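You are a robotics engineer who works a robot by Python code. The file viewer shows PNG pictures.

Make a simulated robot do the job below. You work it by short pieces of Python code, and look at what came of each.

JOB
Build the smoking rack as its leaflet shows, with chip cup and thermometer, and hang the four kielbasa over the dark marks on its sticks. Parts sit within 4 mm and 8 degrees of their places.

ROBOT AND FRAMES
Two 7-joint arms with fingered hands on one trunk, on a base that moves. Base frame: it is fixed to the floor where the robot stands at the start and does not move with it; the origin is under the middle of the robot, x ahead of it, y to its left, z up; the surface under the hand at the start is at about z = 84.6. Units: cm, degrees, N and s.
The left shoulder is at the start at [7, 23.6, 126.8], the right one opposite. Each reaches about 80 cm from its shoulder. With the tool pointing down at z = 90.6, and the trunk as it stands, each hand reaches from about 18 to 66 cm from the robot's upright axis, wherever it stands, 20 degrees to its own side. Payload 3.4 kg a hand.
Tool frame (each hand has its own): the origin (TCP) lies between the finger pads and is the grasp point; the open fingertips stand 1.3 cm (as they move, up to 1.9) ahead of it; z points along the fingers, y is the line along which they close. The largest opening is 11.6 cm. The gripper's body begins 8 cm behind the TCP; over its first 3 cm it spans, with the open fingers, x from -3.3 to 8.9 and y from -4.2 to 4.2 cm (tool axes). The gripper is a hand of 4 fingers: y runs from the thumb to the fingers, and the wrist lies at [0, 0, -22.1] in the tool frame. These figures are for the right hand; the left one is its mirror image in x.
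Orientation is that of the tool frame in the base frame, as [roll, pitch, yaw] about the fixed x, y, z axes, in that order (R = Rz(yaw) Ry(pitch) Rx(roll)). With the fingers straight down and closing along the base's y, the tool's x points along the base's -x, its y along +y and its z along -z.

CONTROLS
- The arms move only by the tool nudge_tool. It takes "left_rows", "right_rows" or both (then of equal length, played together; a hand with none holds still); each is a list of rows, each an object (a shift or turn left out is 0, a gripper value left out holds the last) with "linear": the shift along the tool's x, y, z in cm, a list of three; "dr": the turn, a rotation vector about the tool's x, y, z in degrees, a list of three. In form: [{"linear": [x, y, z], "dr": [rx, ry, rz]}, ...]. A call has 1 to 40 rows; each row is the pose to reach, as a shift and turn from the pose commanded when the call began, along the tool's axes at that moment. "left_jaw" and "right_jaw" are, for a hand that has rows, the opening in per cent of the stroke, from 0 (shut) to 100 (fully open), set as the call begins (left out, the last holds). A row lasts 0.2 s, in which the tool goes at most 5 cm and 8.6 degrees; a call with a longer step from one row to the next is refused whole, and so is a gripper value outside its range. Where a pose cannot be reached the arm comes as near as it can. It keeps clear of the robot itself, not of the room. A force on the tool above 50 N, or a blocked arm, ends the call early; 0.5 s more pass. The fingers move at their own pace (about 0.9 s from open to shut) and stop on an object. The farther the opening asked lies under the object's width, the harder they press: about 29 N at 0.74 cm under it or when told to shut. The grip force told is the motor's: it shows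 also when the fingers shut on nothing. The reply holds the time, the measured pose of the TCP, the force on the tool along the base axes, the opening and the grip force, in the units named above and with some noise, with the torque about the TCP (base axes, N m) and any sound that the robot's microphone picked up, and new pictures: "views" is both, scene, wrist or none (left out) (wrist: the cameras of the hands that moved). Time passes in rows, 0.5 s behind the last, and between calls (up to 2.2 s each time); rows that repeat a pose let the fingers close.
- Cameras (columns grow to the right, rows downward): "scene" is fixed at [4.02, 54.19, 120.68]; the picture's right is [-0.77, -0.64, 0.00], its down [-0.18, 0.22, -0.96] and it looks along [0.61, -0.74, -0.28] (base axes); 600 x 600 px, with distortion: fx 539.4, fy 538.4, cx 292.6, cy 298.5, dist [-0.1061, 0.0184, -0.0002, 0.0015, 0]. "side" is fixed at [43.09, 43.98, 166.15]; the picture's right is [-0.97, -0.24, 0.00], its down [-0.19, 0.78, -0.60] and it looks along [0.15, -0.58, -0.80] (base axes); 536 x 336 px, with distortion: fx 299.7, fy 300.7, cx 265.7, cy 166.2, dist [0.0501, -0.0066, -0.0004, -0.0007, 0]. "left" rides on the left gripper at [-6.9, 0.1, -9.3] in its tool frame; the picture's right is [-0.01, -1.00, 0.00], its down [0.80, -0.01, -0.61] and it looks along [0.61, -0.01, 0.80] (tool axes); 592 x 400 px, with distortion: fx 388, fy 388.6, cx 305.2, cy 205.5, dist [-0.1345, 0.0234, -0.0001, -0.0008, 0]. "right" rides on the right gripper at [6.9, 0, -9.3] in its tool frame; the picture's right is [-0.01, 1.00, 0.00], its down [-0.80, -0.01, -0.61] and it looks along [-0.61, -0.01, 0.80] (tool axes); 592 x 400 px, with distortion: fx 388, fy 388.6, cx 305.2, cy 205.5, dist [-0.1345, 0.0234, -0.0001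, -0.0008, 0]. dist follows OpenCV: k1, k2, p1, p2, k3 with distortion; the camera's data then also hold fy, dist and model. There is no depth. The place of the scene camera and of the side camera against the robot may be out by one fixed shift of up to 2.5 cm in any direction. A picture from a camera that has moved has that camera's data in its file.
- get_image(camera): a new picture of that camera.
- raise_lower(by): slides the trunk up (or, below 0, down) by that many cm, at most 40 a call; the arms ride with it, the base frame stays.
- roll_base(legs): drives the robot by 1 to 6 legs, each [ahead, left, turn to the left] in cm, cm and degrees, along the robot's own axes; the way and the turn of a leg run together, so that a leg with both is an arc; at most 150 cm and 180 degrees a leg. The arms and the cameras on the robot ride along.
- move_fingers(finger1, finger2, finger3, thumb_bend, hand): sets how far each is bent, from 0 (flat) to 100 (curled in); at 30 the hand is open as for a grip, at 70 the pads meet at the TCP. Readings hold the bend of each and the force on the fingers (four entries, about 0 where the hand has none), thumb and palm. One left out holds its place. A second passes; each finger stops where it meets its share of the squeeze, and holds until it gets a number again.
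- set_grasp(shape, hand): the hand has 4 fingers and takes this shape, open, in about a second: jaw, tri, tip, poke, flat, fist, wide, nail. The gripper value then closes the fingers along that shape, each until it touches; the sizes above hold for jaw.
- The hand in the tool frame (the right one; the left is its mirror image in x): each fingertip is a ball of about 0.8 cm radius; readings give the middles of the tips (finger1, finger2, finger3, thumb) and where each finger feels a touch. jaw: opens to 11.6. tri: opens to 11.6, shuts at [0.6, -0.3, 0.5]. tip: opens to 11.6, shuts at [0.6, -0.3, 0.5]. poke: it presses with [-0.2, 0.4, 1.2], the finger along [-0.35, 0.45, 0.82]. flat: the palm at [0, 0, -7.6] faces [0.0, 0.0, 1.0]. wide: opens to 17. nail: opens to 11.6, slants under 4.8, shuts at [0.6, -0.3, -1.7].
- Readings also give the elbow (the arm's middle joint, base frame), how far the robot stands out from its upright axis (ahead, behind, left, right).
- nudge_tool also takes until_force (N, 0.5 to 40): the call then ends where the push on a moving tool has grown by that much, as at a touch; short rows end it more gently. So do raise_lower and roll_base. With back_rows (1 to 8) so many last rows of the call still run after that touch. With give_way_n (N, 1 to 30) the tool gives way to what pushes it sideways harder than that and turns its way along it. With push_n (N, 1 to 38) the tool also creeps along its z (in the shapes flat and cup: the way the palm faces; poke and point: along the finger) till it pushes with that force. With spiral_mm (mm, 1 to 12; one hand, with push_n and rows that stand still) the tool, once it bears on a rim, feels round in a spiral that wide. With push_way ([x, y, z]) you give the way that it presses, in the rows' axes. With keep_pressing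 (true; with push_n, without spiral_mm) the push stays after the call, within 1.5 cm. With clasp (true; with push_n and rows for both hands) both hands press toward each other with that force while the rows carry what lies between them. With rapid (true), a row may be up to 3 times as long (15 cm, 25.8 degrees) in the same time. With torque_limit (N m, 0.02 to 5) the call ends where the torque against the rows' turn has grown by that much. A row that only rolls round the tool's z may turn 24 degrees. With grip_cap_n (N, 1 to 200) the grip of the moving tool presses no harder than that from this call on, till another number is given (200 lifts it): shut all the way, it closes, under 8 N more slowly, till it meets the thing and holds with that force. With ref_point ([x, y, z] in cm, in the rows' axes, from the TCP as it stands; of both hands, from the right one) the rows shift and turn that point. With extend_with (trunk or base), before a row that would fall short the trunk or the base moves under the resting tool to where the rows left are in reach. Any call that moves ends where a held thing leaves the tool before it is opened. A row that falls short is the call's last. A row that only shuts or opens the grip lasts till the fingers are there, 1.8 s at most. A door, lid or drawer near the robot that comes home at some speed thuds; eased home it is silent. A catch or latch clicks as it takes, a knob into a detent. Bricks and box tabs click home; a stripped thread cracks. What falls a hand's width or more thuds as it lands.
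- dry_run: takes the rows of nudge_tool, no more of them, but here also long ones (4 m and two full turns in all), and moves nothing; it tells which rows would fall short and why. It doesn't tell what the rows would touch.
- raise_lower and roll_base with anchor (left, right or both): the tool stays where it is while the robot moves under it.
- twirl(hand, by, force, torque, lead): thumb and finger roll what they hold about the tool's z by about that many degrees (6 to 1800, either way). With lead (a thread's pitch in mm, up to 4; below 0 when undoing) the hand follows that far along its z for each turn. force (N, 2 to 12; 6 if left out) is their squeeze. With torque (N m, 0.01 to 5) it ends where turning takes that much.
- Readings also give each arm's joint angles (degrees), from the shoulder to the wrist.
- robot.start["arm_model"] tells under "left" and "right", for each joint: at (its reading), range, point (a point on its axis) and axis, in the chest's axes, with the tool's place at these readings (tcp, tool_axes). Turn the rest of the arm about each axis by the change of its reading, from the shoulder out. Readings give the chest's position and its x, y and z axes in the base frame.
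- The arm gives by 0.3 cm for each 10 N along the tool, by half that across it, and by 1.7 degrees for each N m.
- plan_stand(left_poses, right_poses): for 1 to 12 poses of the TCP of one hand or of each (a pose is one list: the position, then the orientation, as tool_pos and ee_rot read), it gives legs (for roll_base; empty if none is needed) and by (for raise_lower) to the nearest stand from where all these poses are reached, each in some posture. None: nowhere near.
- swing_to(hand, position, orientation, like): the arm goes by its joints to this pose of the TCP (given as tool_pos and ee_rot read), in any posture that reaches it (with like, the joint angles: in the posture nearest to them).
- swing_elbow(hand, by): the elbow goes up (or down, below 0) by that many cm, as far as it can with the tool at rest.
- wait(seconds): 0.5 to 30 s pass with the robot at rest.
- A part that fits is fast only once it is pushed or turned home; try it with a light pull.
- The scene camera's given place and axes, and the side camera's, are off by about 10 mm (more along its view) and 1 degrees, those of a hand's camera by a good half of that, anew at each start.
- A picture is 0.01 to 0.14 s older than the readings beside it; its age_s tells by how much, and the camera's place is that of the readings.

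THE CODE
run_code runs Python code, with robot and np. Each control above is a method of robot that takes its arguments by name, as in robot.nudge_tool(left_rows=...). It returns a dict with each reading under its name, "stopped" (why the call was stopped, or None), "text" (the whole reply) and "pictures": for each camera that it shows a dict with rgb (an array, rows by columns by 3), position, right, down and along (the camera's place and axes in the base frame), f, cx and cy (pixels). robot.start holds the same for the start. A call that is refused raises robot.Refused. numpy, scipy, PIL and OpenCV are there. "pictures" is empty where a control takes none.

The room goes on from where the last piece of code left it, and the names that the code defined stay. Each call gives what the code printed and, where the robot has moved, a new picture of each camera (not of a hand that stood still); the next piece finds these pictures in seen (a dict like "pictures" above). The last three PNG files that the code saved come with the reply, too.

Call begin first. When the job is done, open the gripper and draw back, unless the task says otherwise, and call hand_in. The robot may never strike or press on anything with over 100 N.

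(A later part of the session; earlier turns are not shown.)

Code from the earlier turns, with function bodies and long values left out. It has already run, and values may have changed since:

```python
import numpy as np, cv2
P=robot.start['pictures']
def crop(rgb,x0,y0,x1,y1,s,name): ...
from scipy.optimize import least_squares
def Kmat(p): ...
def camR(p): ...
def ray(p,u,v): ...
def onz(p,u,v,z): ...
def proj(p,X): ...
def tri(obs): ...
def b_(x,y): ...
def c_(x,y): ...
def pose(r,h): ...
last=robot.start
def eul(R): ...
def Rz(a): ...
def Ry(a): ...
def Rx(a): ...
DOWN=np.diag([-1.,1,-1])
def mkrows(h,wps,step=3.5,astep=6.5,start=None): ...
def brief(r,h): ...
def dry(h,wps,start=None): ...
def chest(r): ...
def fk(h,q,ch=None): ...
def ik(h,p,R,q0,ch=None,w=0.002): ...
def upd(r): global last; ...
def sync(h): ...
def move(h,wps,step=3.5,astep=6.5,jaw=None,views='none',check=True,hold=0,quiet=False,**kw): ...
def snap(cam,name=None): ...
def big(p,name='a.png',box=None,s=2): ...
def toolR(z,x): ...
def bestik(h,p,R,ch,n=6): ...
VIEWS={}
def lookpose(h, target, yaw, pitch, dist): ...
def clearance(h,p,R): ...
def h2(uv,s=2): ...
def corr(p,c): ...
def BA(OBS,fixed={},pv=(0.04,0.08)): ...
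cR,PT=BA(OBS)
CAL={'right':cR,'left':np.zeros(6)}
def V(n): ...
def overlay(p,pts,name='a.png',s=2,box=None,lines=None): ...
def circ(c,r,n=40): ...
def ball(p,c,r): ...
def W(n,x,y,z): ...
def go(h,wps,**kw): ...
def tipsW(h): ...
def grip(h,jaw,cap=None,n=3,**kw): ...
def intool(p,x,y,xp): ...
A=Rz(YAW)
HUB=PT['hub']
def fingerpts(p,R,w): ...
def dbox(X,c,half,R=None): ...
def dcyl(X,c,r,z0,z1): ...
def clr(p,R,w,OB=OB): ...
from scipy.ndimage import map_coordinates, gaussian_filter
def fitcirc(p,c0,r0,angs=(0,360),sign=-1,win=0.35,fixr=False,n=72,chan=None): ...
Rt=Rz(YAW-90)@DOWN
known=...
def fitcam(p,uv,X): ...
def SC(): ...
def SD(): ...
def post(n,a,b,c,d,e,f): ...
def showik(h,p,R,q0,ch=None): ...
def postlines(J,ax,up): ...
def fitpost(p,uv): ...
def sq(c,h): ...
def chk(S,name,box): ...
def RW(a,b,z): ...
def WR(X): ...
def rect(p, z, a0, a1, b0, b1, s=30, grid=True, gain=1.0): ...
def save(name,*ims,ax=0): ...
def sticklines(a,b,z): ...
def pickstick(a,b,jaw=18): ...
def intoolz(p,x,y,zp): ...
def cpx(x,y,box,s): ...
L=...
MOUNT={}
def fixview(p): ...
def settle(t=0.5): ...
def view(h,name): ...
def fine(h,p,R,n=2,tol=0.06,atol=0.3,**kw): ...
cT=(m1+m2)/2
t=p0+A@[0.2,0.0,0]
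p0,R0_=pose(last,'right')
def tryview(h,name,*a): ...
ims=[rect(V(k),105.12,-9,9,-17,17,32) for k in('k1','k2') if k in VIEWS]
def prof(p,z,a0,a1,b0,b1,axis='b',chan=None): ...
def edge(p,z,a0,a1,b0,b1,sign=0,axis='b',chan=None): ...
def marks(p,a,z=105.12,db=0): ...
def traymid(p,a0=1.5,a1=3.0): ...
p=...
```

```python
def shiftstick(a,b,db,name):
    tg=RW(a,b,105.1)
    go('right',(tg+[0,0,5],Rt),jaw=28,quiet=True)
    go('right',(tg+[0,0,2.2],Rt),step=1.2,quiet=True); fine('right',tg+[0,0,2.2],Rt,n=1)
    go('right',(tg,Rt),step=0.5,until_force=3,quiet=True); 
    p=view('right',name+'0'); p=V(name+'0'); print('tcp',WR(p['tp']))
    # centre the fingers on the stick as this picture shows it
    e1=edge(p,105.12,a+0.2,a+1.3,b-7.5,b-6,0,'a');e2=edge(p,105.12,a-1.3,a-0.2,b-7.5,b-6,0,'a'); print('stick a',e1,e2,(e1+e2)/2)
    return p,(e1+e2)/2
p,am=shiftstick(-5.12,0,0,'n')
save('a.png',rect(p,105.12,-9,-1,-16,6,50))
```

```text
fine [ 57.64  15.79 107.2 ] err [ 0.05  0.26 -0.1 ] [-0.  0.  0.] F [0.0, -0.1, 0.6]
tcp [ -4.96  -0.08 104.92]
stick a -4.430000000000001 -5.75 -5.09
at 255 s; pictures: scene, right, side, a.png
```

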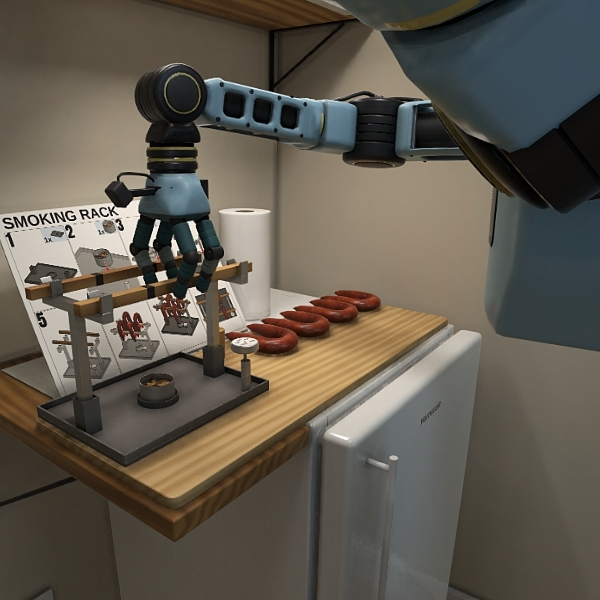

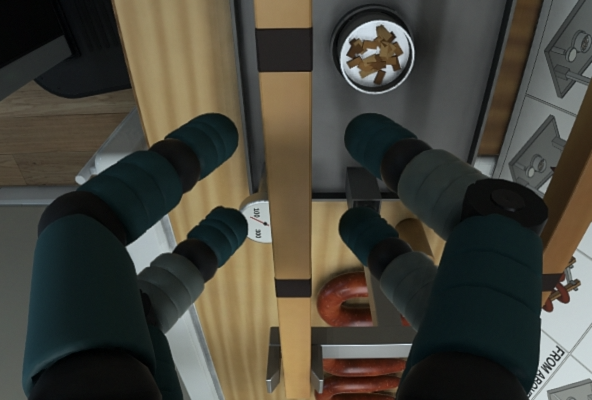

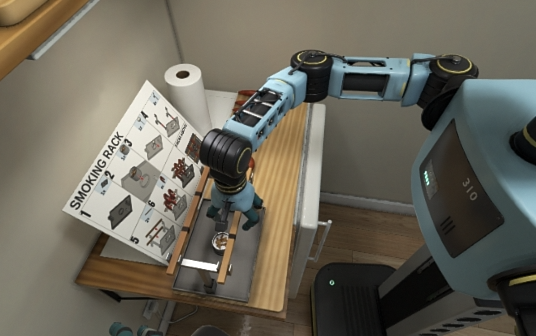

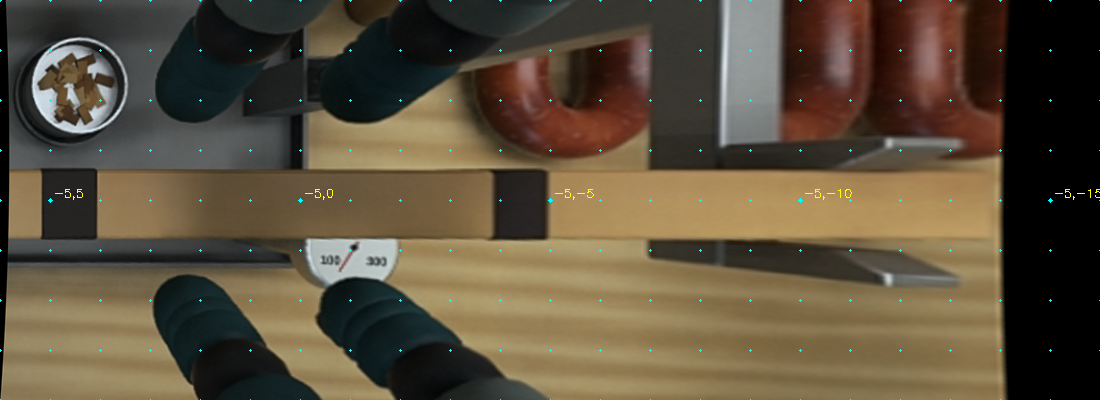

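```python
def relmove(h,d,**kw):
    settle(); p0,R0_=pose(last,h); return go(h,(p0+np.array(d),R0_),check=False,quiet=True,**kw)
def campos(h='right'):
    p=view(h,'tmp'); return WR(p['tp'])
def slide(db,am,name):
    c=campos(); relmove('right',A@[am-c[0],0,0])
    grip('right',0,cap=8,n=6)
    c0=campos(); print('start',c0,last['right_force'])
    relmove('right',A@[0,db*0.7,0.3]); c=campos(); print(c-c0,last['right_force'])
    for i in range(3):
        d=db-(c[1]-c0[1])
        if abs(d)<0.05: break
        relmove('right',A@[0,d*0.8,0]); c=campos(); print(c-c0,last['right_force'])
    r=relmove('right',[0,0,-0.7],step=0.1,until_force=1.8); c=campos(); print('down',c-c0,last['right_force'],r['stopped'])
    grip('right',28,n=3)
    p=view('right',name); print('marks',np.array(marks(V(name),am)))
    relmove('right',[0,0,5],step=1.5)
print('marks',np.array(marks(p,am)))
slide(-0.18,am,'n1')
```

```text
marks [ 4.61 -4.42]
right pos [57.32, 15.42, 104.94] rot [-180.0, -0.1, 94.3] F [0.7, 0.4, -0.4] M [-0.01, -0.05, 0.02] w 0.85 g 7.6 | q [85.9, 14.7, -80.4, 80.1, 84.6, -97.5, 72.2] elb [47.05, -13.64, 123.49] | stop: None
   fingers [7.5, 8.4, 7.5, 0.1, 8.1, 0.0] tips [[1.9, 1.33, 0.47], [-1.89, 1.12, 0.51], [-1.86, -1.33, 0.46], [1.89, -1.18, 0.51]]
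start [ -5.18  -0.04 104.99] [-0.2, 0.3, -0.6]
[-0.15 -0.08  0.33] [1.0, -0.7, -0.3]
[-0.18 -0.22  0.4 ] [1.4, 0.2, -0.7]
down [-0.07 -0.25 -0.02] [-0.5, -0.2, 1.0] stopped in row 8 (right hand): the force on the tool changed by as much as was asked; the commanded pose now lies on the row's line, as far along as the tool got
right pos [57.38, 15.23, 104.97] rot [-180.0, 0.0, 94.3] F [0.5, 0.4, 0.4] M [-0.02, 0.01, 0.01] w 3.24 g 0.1 | q [85.7, 15.2, -80.3, 80.8, 84.5, -97.6, 72.3] elb [47.51, -13.87, 123.54] | stop: None
   fingers [0.0, 0.0, 0.0, 0.0, 0.0, 0.1] tips [[1.96, 2.43, 0.51], [-1.93, 2.34, 0.55], [-1.88, -2.54, 0.51], [1.91, -2.37, 0.46]]
marks [ 4.33 -4.77]
at 270 s; pictures: scene, right, side
```

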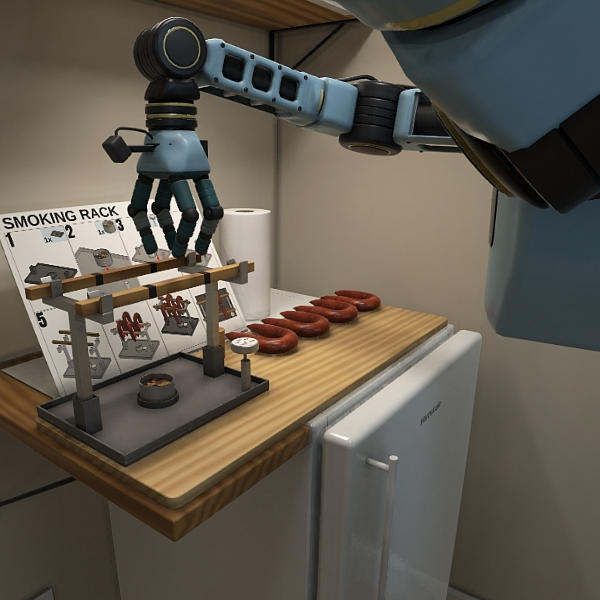

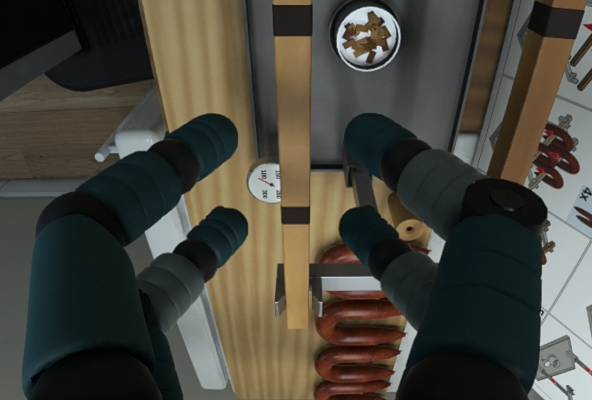

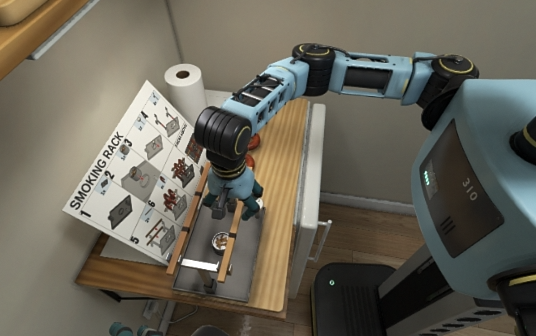

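```python
p,am=shiftstick(5.08,-1.0,0,'m')
print('marks',np.array(marks(p,am)))
assert abs(am-5.1)<0.4
slide(-0.15,am,'m1')
grip('right',100,n=2)
tryview('right','k3',RW(0,0,105),-160,37,27)
tryview('right','k4',RW(0,0,105),-95,33,30)
for k in('k3','k4'):
    p=V(k); print(k,WR(p['position']),'tray',np.array(traymid(p)),np.array(traymid(p,-3,-1.5)),'far',np.array(marks(p,5.1)),'near',np.array(marks(p,-5.1)))
save('a.png',rect(V('k4'),105.12,-9,9,-17,17,32))
```

```text
fine [ 67.89  15.27 107.26] err [ 0.05 -0.02 -0.04] [-0.39 -0.13  0.1 ] F [-0.4, -0.3, -0.1]
tcp [  5.12  -0.97 105.32]
stick a 5.91 4.53 5.220000000000001
marks [ 4.26 -4.51]
right pos [67.79, 15.27, 105.09] rot [-179.8, 0.1, 94.3] F [0.1, -0.2, -0.7] M [-0.02, 0.0, -0.03] w 0.98 g 7.5 | q [88.5, -0.3, -78.4, 39.0, 80.0, -96.1, 46.1] elb [46.16, -6.32, 125.08] | stop: None
   fingers [7.1, 7.4, 6.9, 0.1, 7.6, 0.0] tips [[1.94, 1.25, 0.45], [-1.9, 1.21, 0.52], [-1.82, -1.31, 0.53], [1.9, -1.19, 0.38]]
start [  5.11  -1.02 105.22] [-0.6, -0.5, -0.3]
[ 0.1  -0.12  0.36] [-0.4, -0.2, -0.6]
down [ 0.14 -0.02 -0.1 ] [0.3, -0.5, 0.0] stopped in row 6 (right hand): the force on the tool changed by as much as was asked; the commanded pose now lies on the row's line, as far along as the tool got
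right pos [67.84, 15.2, 105.16] rot [-179.8, 0.1, 94.3] F [-1.4, 0.7, -0.7] M [-0.01, -0.05, 0.01] w 3.19 g 0.0 | q [88.5, -0.3, -78.2, 38.8, 79.8, -96.1, 45.8] elb [46.1, -6.43, 124.48] | stop: None
   fingers [0.1, 0.0, 0.0, 0.1, 0.1, 0.1] tips [[1.9, 2.37, 0.49], [-1.94, 2.52, 0.46], [-1.87, -2.39, 0.5], [1.86, -2.42, 0.57]]
marks [ 4.25 -4.44]
right pos [67.79, 15.2, 110.19] rot [-179.8, 0.1, 94.3] F [-1.0, -0.3, -0.6] M [-0.02, 0.01, 0.04] w 11.55 g 0.1 | q [93.2, -1.5, -75.6, 36.3, 80.4, -101.0, 44.8] elb [45.76, -5.79, 127.15] | stop: None
   fingers [0.0, 0.0, 0.0, 0.0, 0.0, 0.1] tips [[1.83, 6.56, 0.5], [-1.87, 6.68, 0.52], [-1.95, -6.61, 0.49], [1.92, -6.66, 0.48]]
k3 [ 62.91  15.99 120.43] (np.float64(38.6), 'towel')
k4 [ 62.83  17.42 123.37] (np.float64(31.6), 'towel')
k3 [  0.34  -0.61 132.97] tray [ 12.71 -12.73  -0.01] [ 12.69 -12.73  -0.02] far [ 4.58 -4.42] near [ 4.46 -4.54]
k4 [  0.76   2.27 135.85] tray [ 12.77 -12.69   0.04] [ 12.77 -12.71   0.03] far [ 4.62 -4.4 ] near [ 4.5  -4.51]
at 298 s; pictures: scene, right, side, a.png
```

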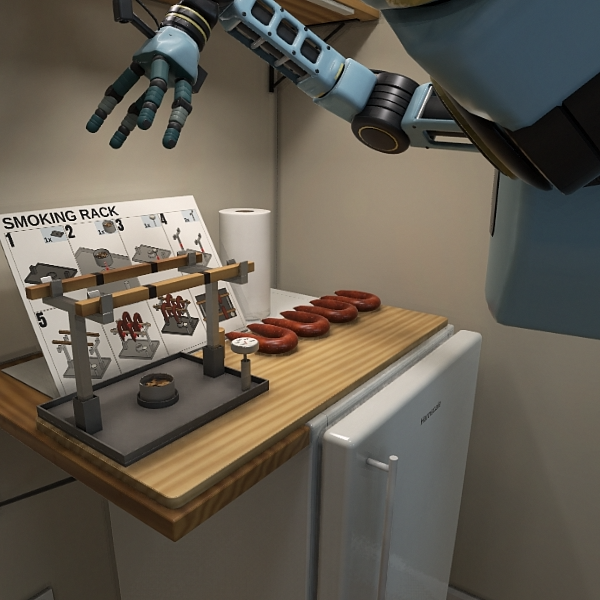

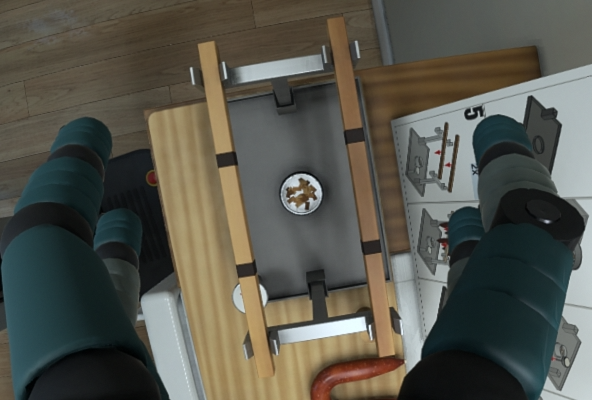

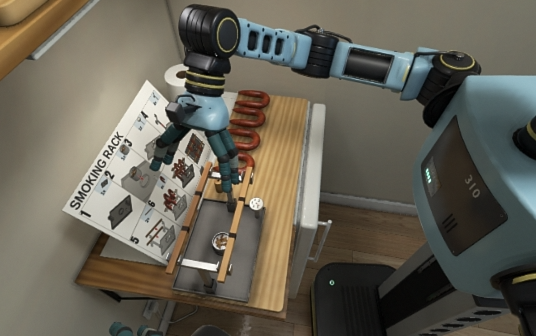

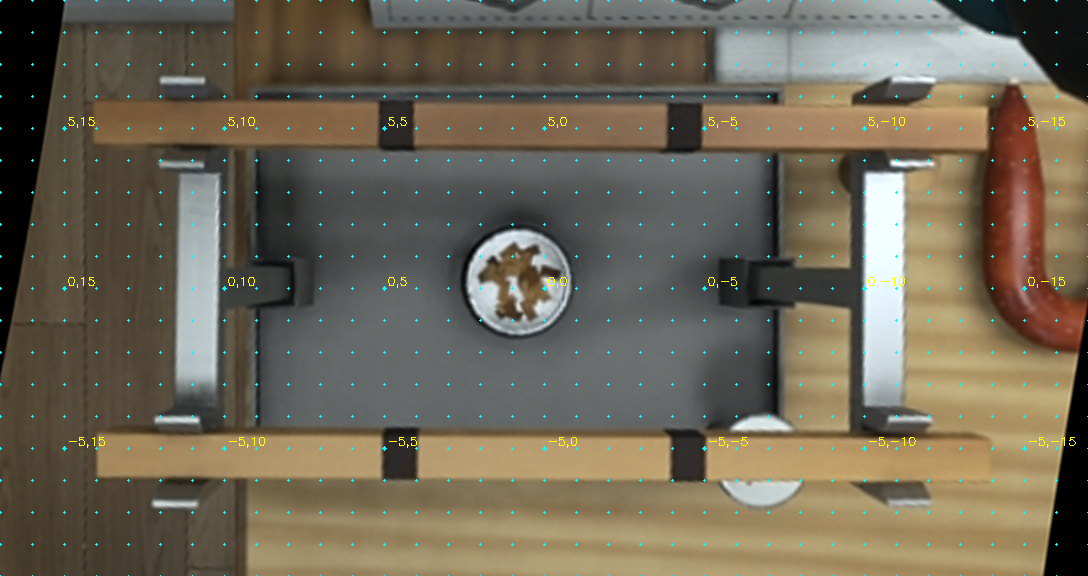

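```python
ps=lookpose('right',RW(4,-32,88),-150,35,30); print(ps[0],clearance('right',*ps))
go('right',[([58,-8,122],ps[1]),ps]); view('right','z1')
tryview('right','z2',RW(4,-50,88),-150,25,30)
save('a.png',rect(V('z1'),87.9,-5,14,-50,-14,30)); save('b.png',rect(V('z2'),87.9,-5,14,-68,-32,30))
```

```text
[ 69.85 -15.26 106.41] (np.float64(9.6), 'towel')
right pos [69.99, -15.24, 106.54] rot [179.4, -35.2, 30.4] F [0.1, -0.2, 0.3] M [0.01, 0.02, 0.0] w 11.58 g 0.1 | q [57.1, 76.0, -54.2, 106.2, 77.3, -60.9, 100.3] elb [33.2, -38.47, 122.48] | stop: None
   err [0.14 0.02 0.13] [-0.32 -0.42  0.05]
z2 [ 73.95 -31.62 105.98] (np.float64(4.1), 'towel')
at 305 s; pictures: scene, right, side, a.png, b.png
```

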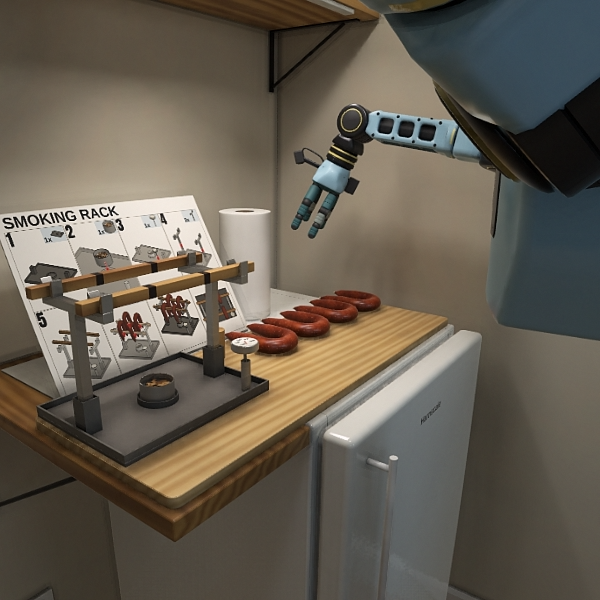

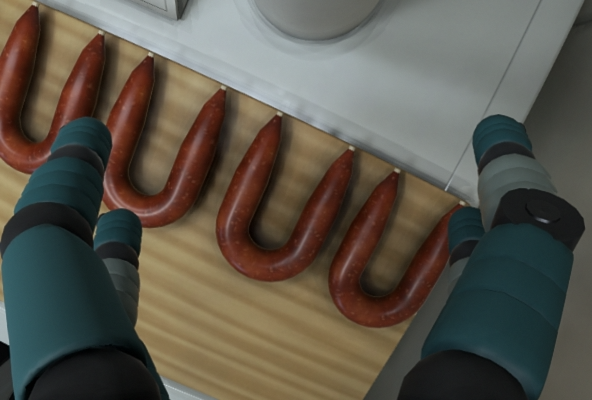

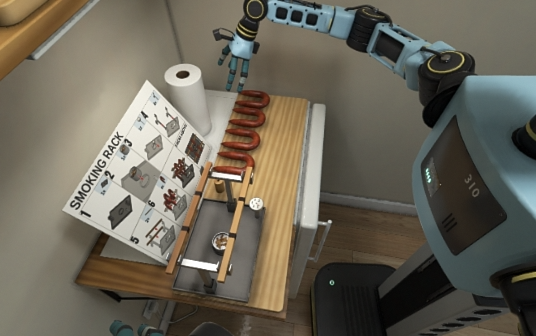

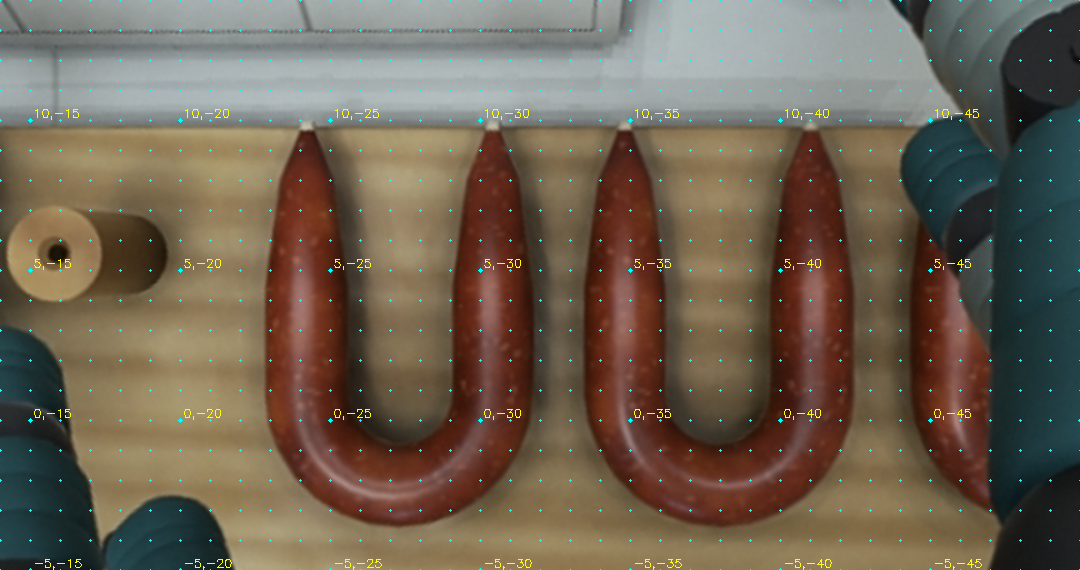

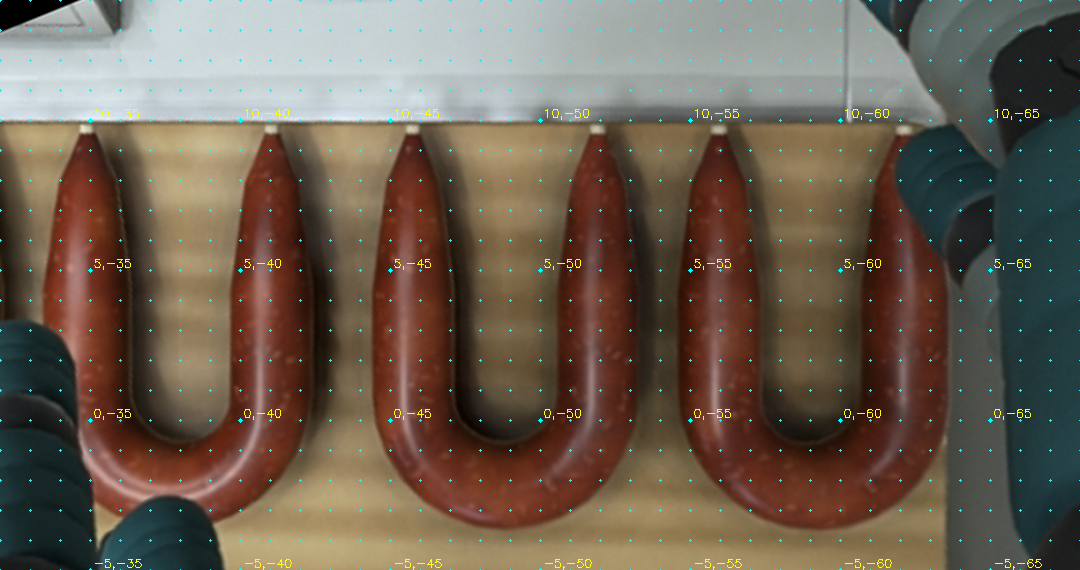

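```python
p=V('z2'); print('towel base near',onz(p,318,40,84.8),onz(p,262,17,84.8),onz(p,370,15,84.8),'wall',onz(p,592,30,60))
go('right',([58,-26,106],Rz(-86)@DOWN),quiet=True)
MOUNT['left']=(np.array([-6.9,0.08,-9.3]),pose(robot.start,'left')[1].T@camR(P['left']))
brief(last,'left'); print(last['chest position'])
ps=lookpose('left',RW(-1,0,105),4.3,-20,26); print(ps[0])
go('left',[([56,36,120],ps[1]),ps]); view('left','L1')
tryview('left','L2',RW(-2,2,105),-35,-37,28)
tryview('left','L3',RW(-2,2,105),30,-30,28)
KP={'mFL':RW(5.12,4.59,105.12),'mFR':RW(5.05,-4.41,105.12),'mNL':RW(-5.2,4.48,105.12),'mNR':RW(-5.23,-4.52,105.12),'cup':np.array([62.65,15.86,89.9]),'FR':PT['FR'],'BR':PT['BR'],'FL':known['tray FL'],'BL':known['tray BL']}
for n,k in zip('abc',['L1','L2','L3']): overlay(V(k),list(KP.values()),n+'.png')
```

```text
towel base near [ 82.52 -28.69  84.8 ] [ 81.89 -23.78  84.8 ] [ 86.41 -31.39  84.8 ] wall [110.76 -62.4   60.  ]
left pos [62.23, 47.87, 118.09] rot [179.9, 37.2, -167.9] F [0.4, -0.3, -0.4] M [-0.02, -0.02, -0.02] w 11.59 g 0.0 | q [138.3, 51.2, -135.1, 98.0, -87.6, 53.3, -46.5] elb [19.85, 53.81, 138.29] | stop: None
[8.41, 6.8, 125.49]
[ 66.11  16.17 118.74]
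left pos [66.15, 16.14, 118.43] rot [-180.0, 19.9, -175.6] F [-0.1, 0.0, 0.4] M [0.0, -0.03, 0.0] w 11.59 g 0.0 | q [121.7, 1.4, -113.0, 62.2, -67.0, 74.0, -41.5] elb [33.93, 34.18, 139.01] | stop: None
   err [ 0.04 -0.03 -0.31] [-0.01  0.1   0.1 ]
L2 [ 60.74  17.63 121.43] (np.float64(43.7), 'towel')
L3 [ 62.48  18.87 121.28] (np.float64(41.5), 'towel')
at 318 s; pictures: scene, right, left, side, a.png, b.png, c.png
```

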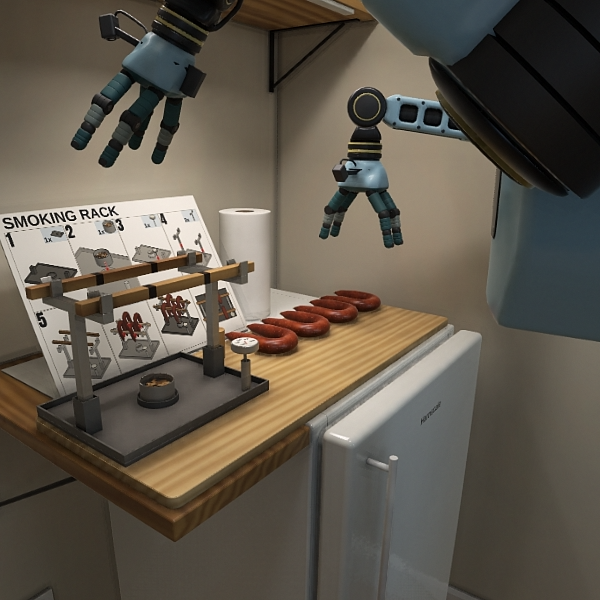

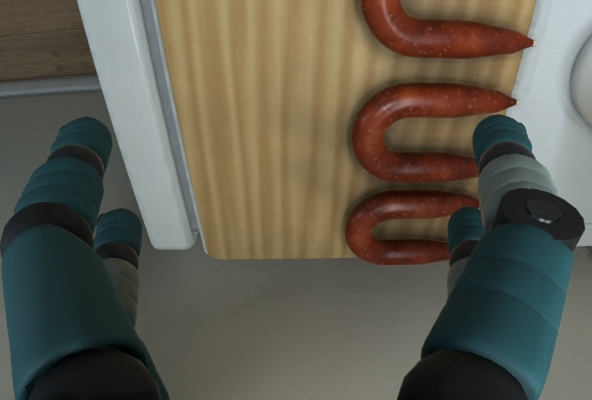

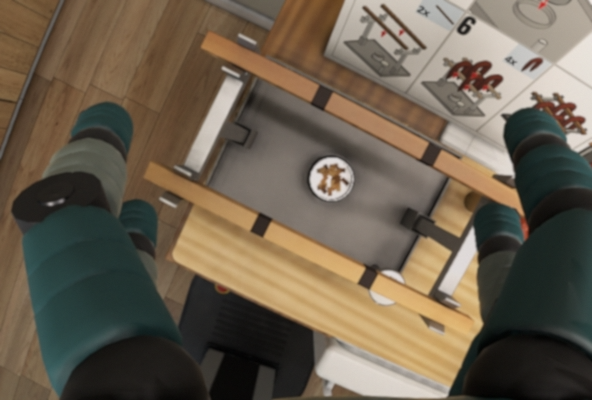

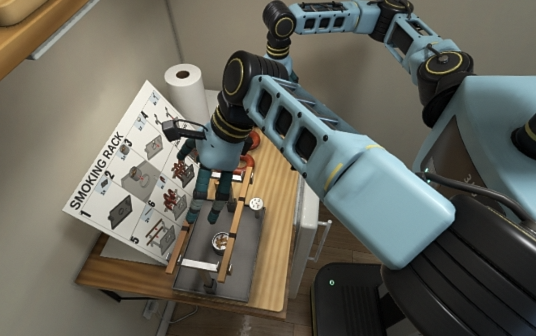

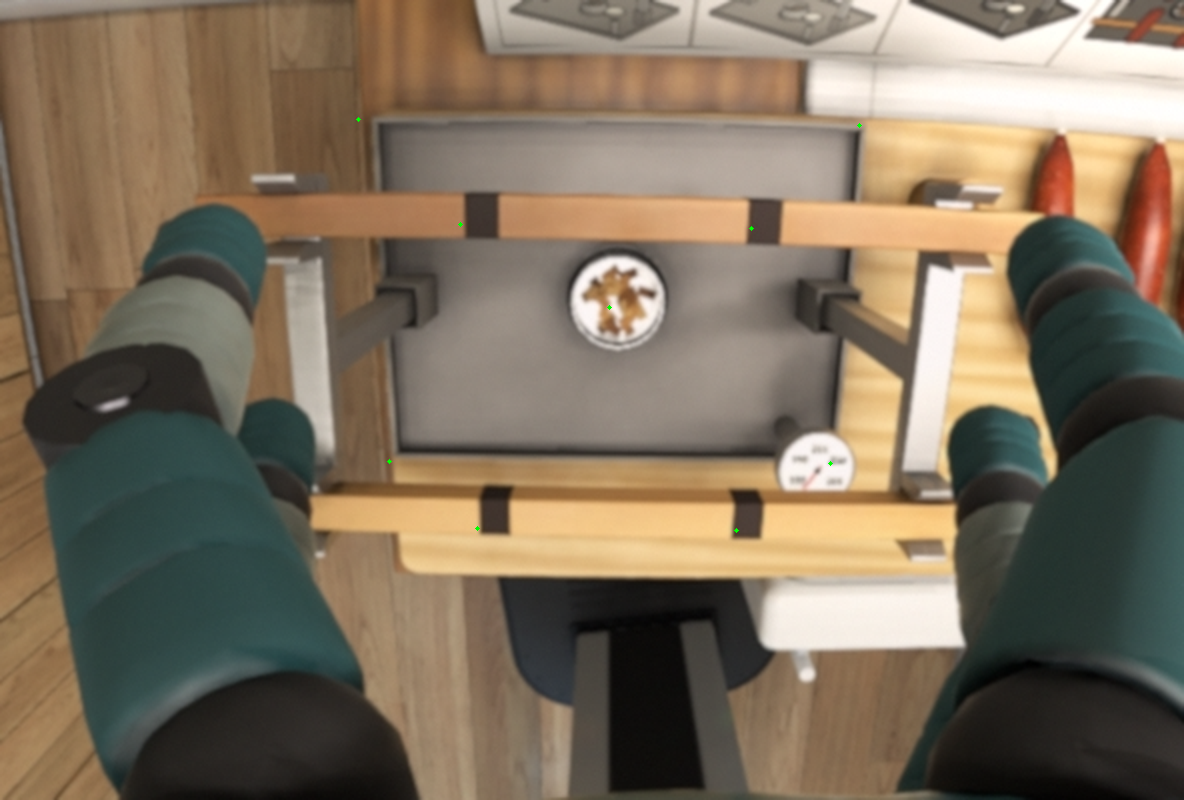

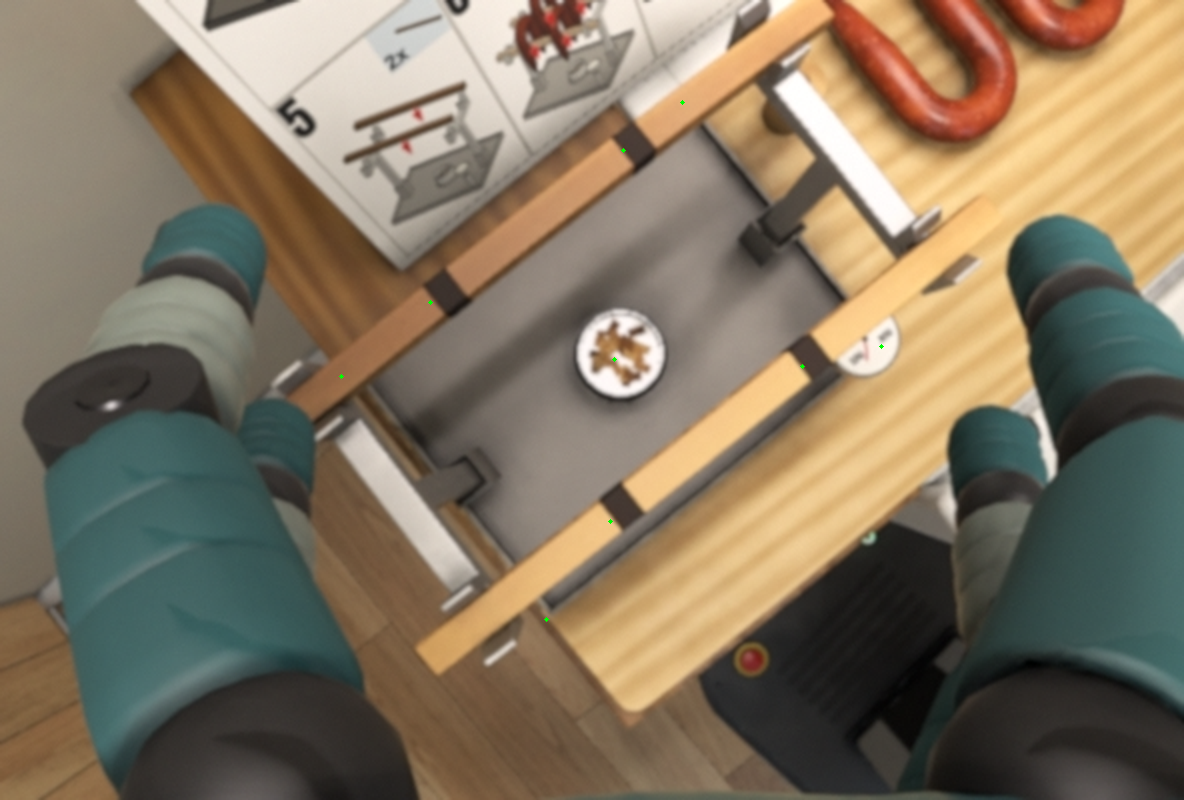

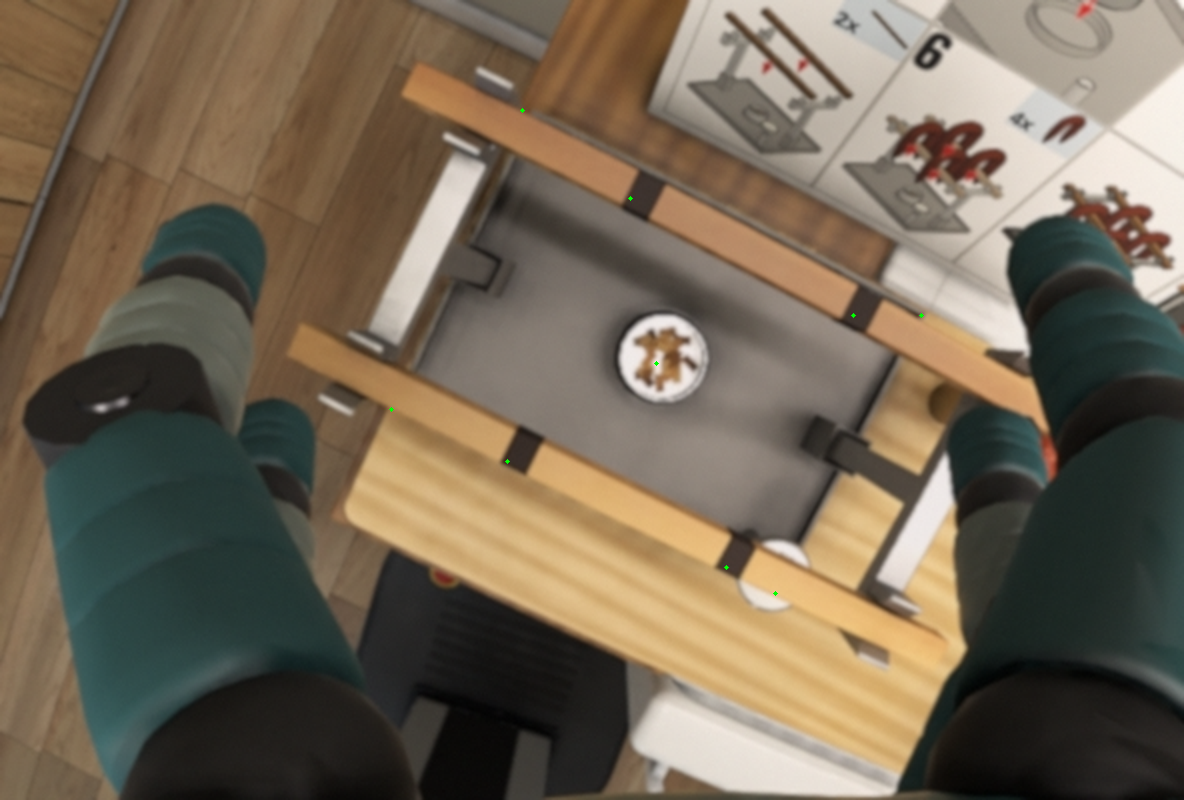

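```python
OL={'L1':dict(mFL=(482,216),mFR=(765,222),mNL=(495,514),mNR=(747,518),cup=(618,303),BL=(373,117),BR=(865,123),FL=(396,457)),
'L2':dict(mFL=(446,292),mFR=(632,146),mNL=(622,505),mNR=(812,358),cup=(621,352)),
'L3':dict(mFL=(644,195),mFR=(863,308),mNL=(521,452),mNR=(736,557),cup=(664,357))}
def fL(x):
    res=[]
    for i,(v,o) in enumerate(OL.items()):
        d=x[6+6*i:12+6*i]; p=corr(VIEWS[v],x[:6]+d); res+=list(((proj(p,[KP[k] for k in o])-np.array([h2(u) for u in o.values()]))/0.7).ravel())+list(d[:3]/0.05)+list(d[3:]/0.1)
    return np.r_[res,x[:3]/0.6,x[3:6]/0.7]
s=least_squares(fL,np.zeros(24)); CAL['left']=s.x[:6]; print(s.x[:6],np.sqrt((s.fun**2).mean()),np.abs(s.fun).max())
p=V('L1'); tips=[p['tp']+p['tR']@np.array(t) for t in last['left_fingertips']]
overlay(p,list(KP.values()),lines=[ball(p,t,0.8) for t in tips])
# sausage frame: e1 towards the tips, e2 towards the held leg, e3 towards the right hand
RinS=toolR([0,0,-1],[-1,0,0]); pinS=np.array([3.4,3.1,0.45])
def SF(tilt,yaw):  # tilt 0: legs down, normal to the right
    e1=np.array([0,0,-1.]);e3=np.array([0,-1.,0]); M=np.array([e1,np.cross(e3,e1),e3]).T
    return Rz(yaw)@Rx(-tilt)@M
LEAN=18
LinS=SF(0,0).T@Ry(-LEAN)@DOWN; lpS=LinS@np.array([0,0,-2.45-0.45]); print(LinS,lpS)
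for c,tilt,yaw in[([46,4,108],0,12),([46,4,108],25,12),([46,4,106],40,12),([48,0,110],25,20),([50,2,115],25,12)]:
    S=SF(tilt,yaw); c=np.array(c,float); print(c,tilt,yaw)
    showik('right',c+S@pinS,S@RinS,[50,50,-55,100,130,-70,20]); showik('left',c+S@lpS,S@LinS,[100,20,-90,100,-90,80,-20])
```

```text
[-0.59  0.46 -0.56  0.19  0.2  -0.15] 0.7997141530090072 2.2031875845503435
[[ 0.31  0.    0.95]
 [-0.95  0.    0.31]
 [ 0.   -1.    0.  ]] [-2.76 -0.9   0.  ]
[ 46.   4. 108.] 0 12
0.0 [ 16.  60. -38. 105. 153. -59. -12.] elbow [ 30.61 -36.09 111.46] wrist [ 53.74 -17.45 104.6 ]
0.0 [108.  -2. -91. 102. -90.  89.  14.] elbow [ 36.36  32.75 133.64] wrist [ 38.43   2.39 131.81]
[ 46.   4. 108.] 25 12
0.0 [ 39.  73. -53. 116. 135. -52.  12.] elbow [ 32.47 -38.39 118.5 ] wrist [ 53.6  -16.78 114.46]
0.0 [  95.   19.  -86.  123. -107.   74.   22.] elbow [ 35.04  42.65 128.11] wrist [ 36.34  12.24 129.58]
[ 46.   4. 106.] 40 12
0.0 [ 47.  72. -56. 119. 116. -57.  31.] elbow [ 33.67 -37.88 119.12] wrist [ 53.09 -14.42 117.92]
0.0 [  79.   31.  -84.  132. -125.   63.   23.] elbow [ 31.91  47.48 120.96] wrist [ 35.25  17.36 124.24]
[ 48.   0. 110.] 25 20
0.0 [ 43.  70. -50. 105. 138. -70.   8.] elbow [ 33.83 -37.48 118.1 ] wrist [ 58.41 -19.53 116.46]
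0.0 [  99.    7.  -85.  112. -106.   78.   31.] elbow [ 36.58  37.25 130.15] wrist [ 37.29   6.81 131.58]
[ 50.   2. 115.] 25 12
0.0 [ 47.  72. -48. 109. 137. -64.  20.] elbow [ 33.89 -37.85 119.51] wrist [ 57.6  -18.78 121.46]
0.0 [104.  13. -82. 109. -95.  75.  13.] elbow [ 35.25  40.01 132.49] wrist [ 40.34  10.24 136.58]
at 318 s; pictures: a.png
```

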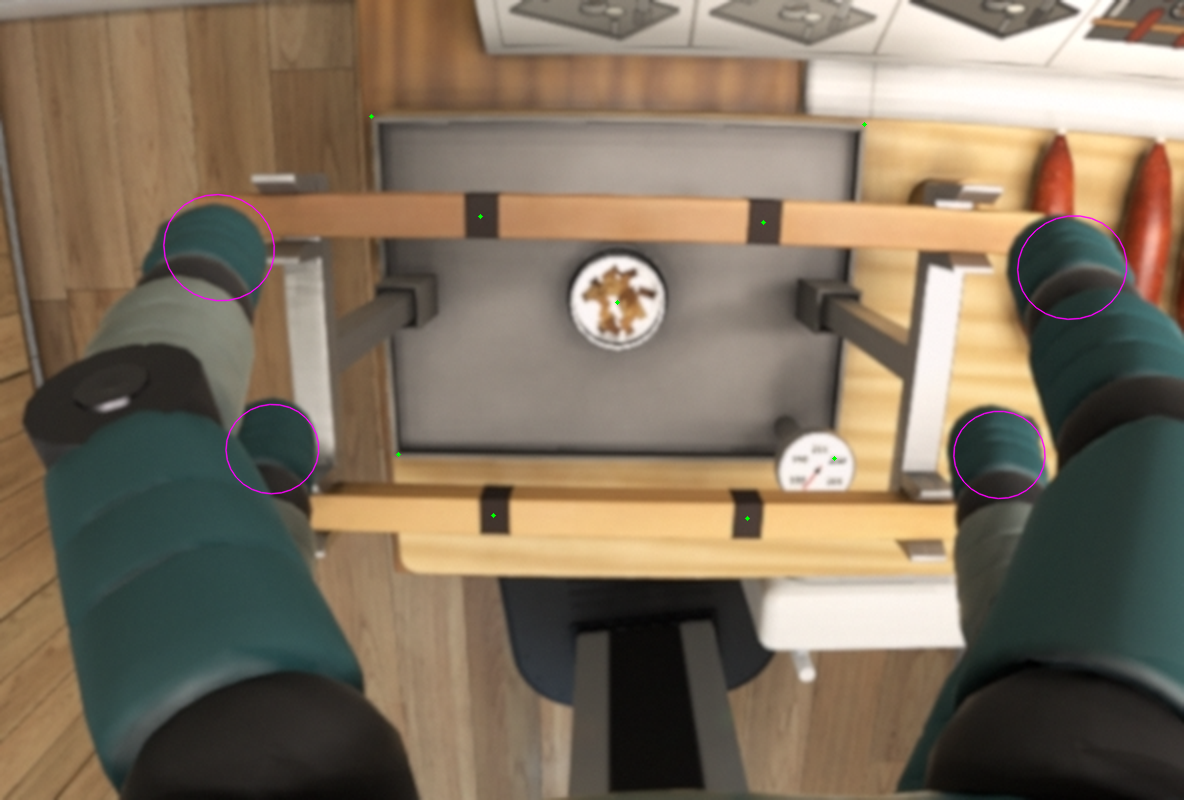

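```python
HC=np.array([45.,-2,113]); HS=SF(20,12)
LH=(HC+HS@lpS,HS@LinS); print(LH[0])
LPARK=(LH[0]+np.array([0,16,4.]),LH[1])
go('left',[([52,18,121],LH[1]),LPARK],jaw=45)
def saus(c,S,r=1.35):
    L=[]
    for rr,l in((3.1+r,3.5),(3.1-r,3.5)):
        t=np.radians(np.linspace(90,270,25)); pts_=[[8.8,3.1+0.15*np.sign(rr-3.1),0],[6.6,3.1+(rr-3.1)*0.8,0],[l,rr,0]]+list(np.c_[rr*np.cos(t),rr*np.sin(t),0*t])+[[l,-rr,0],[6.6,-3.1-(rr-3.1)*0.8,0],[8.8,-3.1-0.15*np.sign(rr-3.1),0]]
        L.append(np.array(c)+np.array(pts_)@S.T)
    return L
SB=[-27.3,-37.95,-48.85,-59.0]
def pickpose(i,tilt=0,da=0,db=0):
    R=A@Rx(tilt)@DOWN; leg=RW(0.95+3.3+da,SB[i]+3.1+db,87.95); return leg-R@np.array([0,0,0.45]),R
pp,Rq=pickpose(0,8); print(pp,clr(pp,Rq,3.8,{'holder':lambda X:dcyl(X,HUB,1.3,86,91.4),'board':lambda X:X[2]-86.55}))
go('right',[([62,-16,104],Rz(-30)@DOWN),(pp+[0,-1.5,10],Rq)],jaw=33)
go('right',(pp+[0,-0.6,4.5],Rq),step=1.5)
view('right','u1'); p=V('u1'); overlay(p,[],lines=saus(RW(0.95,SB[0],87.9),A))
```

```text
[ 43.93  -1.26 115.59]
left pos [43.85, 14.24, 119.52] rot [-159.1, 16.9, -161.6] F [0.1, 0.1, -0.1] M [0.0, -0.01, 0.0] w 5.16 g 0.0 | q [140.4, 34.8, -106.4, 127.2, -66.7, 58.2, 2.4] elb [22.92, 47.51, 143.45] | stop: None
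   err [-0.08 -0.5  -0.07] [ 0.04 -0.01  0.07]
[68.76 -7.97 88.4 ] {'holder': 0.57, 'board': 0.15}
right pos [68.87, -9.35, 98.14] rot [171.9, -0.2, -175.8] F [-0.1, 0.0, 0.5] M [-0.01, -0.02, 0.03] w 3.83 g 0.0 | q [67.7, 46.0, -64.6, 74.7, 79.8, -89.9, -57.6] elb [42.6, -28.44, 118.79] | stop: None
   err [ 0.11  0.12 -0.26] [ 0.08  0.21 -0.1 ]
right pos [68.51, -8.77, 92.89] rot [172.2, 0.0, -175.4] F [-0.5, 0.1, -0.2] M [0.02, 0.0, 0.03] w 3.83 g 0.0 | q [62.9, 44.0, -66.0, 72.5, 77.0, -84.1, -58.6] elb [42.74, -27.57, 116.76] | stop: None
   err [-0.25 -0.2  -0.01] [-0.2  -0.02  0.3 ]
at 327 s; pictures: scene, right, left, side, a.png
```

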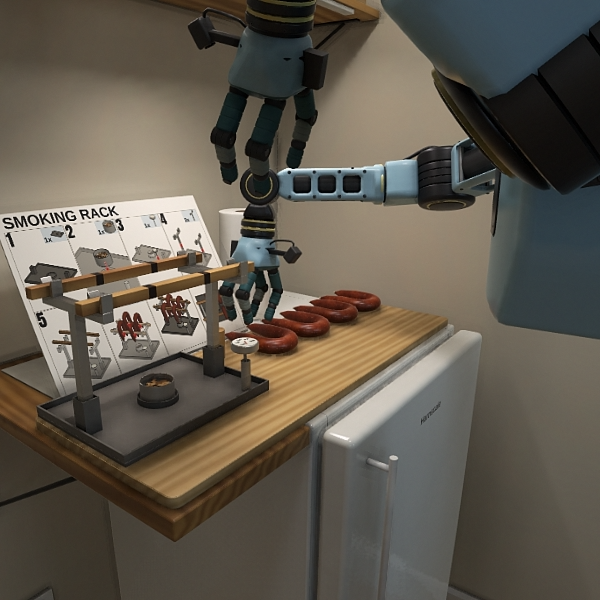

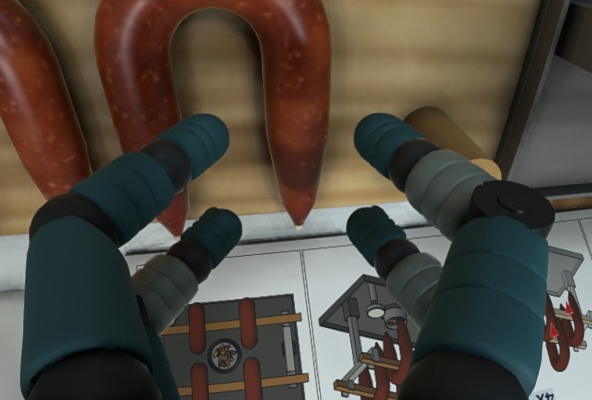

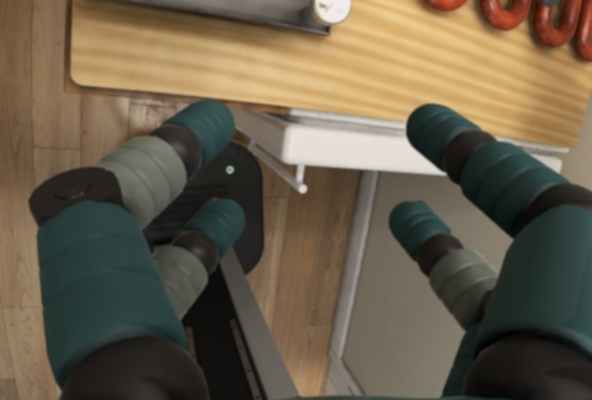

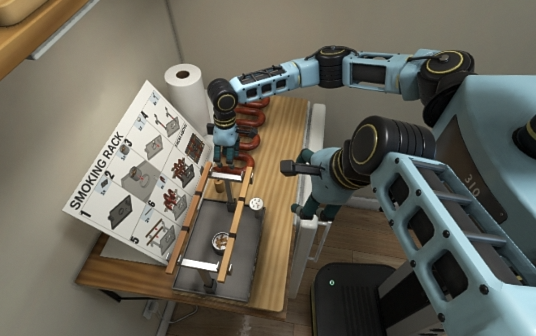

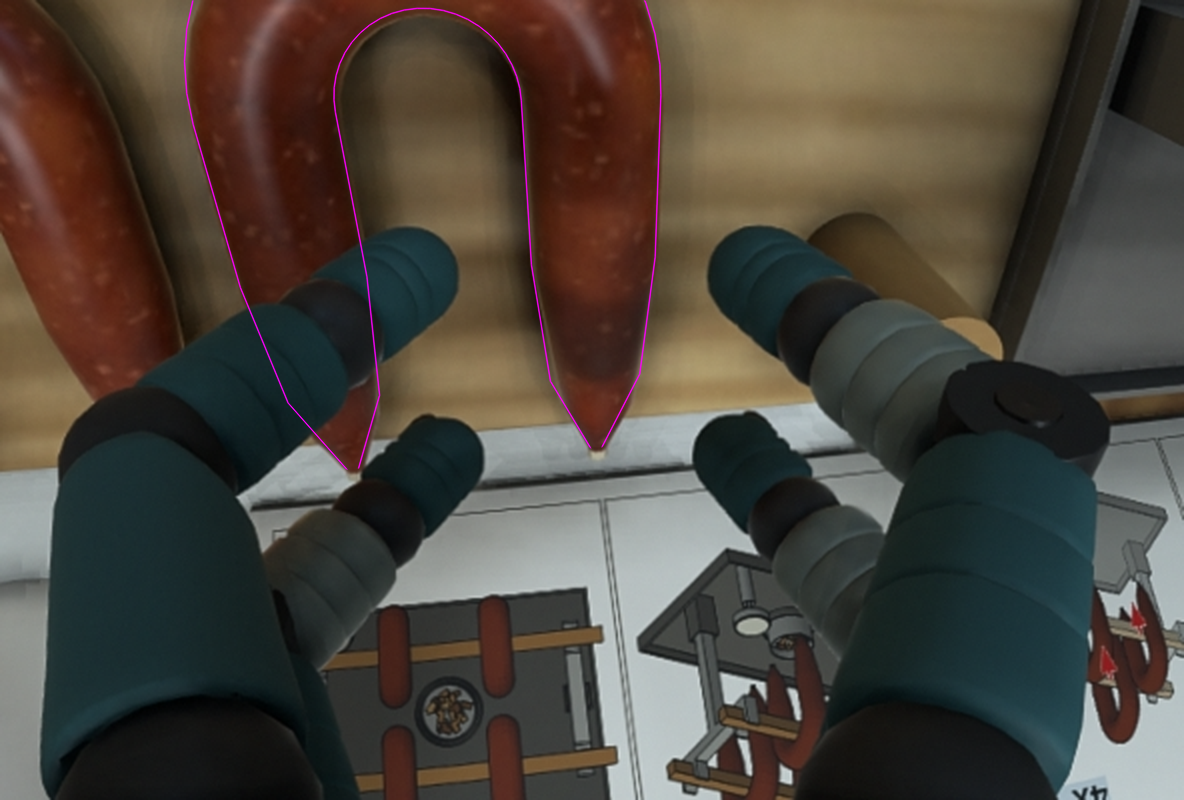

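```python
def picksaus(i,pp,Rq):
    r=go('right',(pp,Rq),step=0.5,until_force=3.5); 
    p=view('right','tmp'); print('tcp',WR(p['tp']),'want',WR(pp))
    grip('right',5,cap=12,n=6)
    p=view('right',f'u{i}g'); tp,tR=p['tp'],p['tR']
    Sin=(tR.T@(RW(0.95,SB[i],87.9)-tp),tR.T@A)
    r=relmove('right',[0,-0.3,5],step=1); settle(); brief(last,'right'); print(last['right_finger forces'])
    view('right',f'u{i}h'); p=V(f'u{i}h'); overlay(p,[],lines=saus(p['tp']+p['tR']@Sin[0],p['tR']@Sin[1]))
    return Sin
Sin=picksaus(0,pp,Rq); print(Sin)
big(SC(),'c.png',s=5,box=(190,250,350,380))
```

```text
right pos [68.76, -7.74, 88.5] rot [171.8, 0.3, -175.8] F [0.1, 0.3, -0.1] M [-0.04, 0.0, 0.01] w 3.83 g 0.0 | q [59.4, 40.5, -66.9, 67.6, 75.0, -78.9, -59.8] elb [42.5, -26.21, 115.06] | stop: None
   err [0.   0.23 0.1 ] [ 0.22 -0.28 -0.1 ]
tcp [  4.4  -24.02  88.34] want [  4.25 -24.26  88.4 ]
right pos [68.83, -7.73, 88.49] rot [171.9, 0.2, -175.8] F [0.7, -0.3, 0.9] M [-0.01, 0.02, 0.02] w 2.2 g 11.9 | q [59.4, 40.3, -66.9, 67.3, 74.9, -78.8, -60.0] elb [42.53, -25.85, 115.1] | stop: None
   fingers [10.1, 10.3, 9.2, 0.0, 11.2, 0.1] tips [[1.86, 1.87, 0.39], [-1.9, 1.79, 0.43], [-1.89, -1.87, 0.4], [1.9, -1.81, 0.39]]
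right pos [68.85, -8.17, 93.55] rot [171.9, -0.1, -175.9] F [0.6, -0.1, -1.2] M [0.09, 0.03, 0.02] w 2.21 g 11.4 | q [64.8, 43.5, -67.4, 72.1, 78.3, -84.3, -57.6] elb [43.02, -27.25, 117.19] | stop: None
[10.2, 10.5, 9.7, 0.0, 11.1, 0.0]
(array([ 3.54, -3.36,  0.06]), array([[-1.  ,  0.  , -0.  ],
       [ 0.  ,  0.99,  0.14],
       [ 0.  ,  0.14, -0.99]]))
at 336 s; pictures: scene, right, side, a.png, c.png
```

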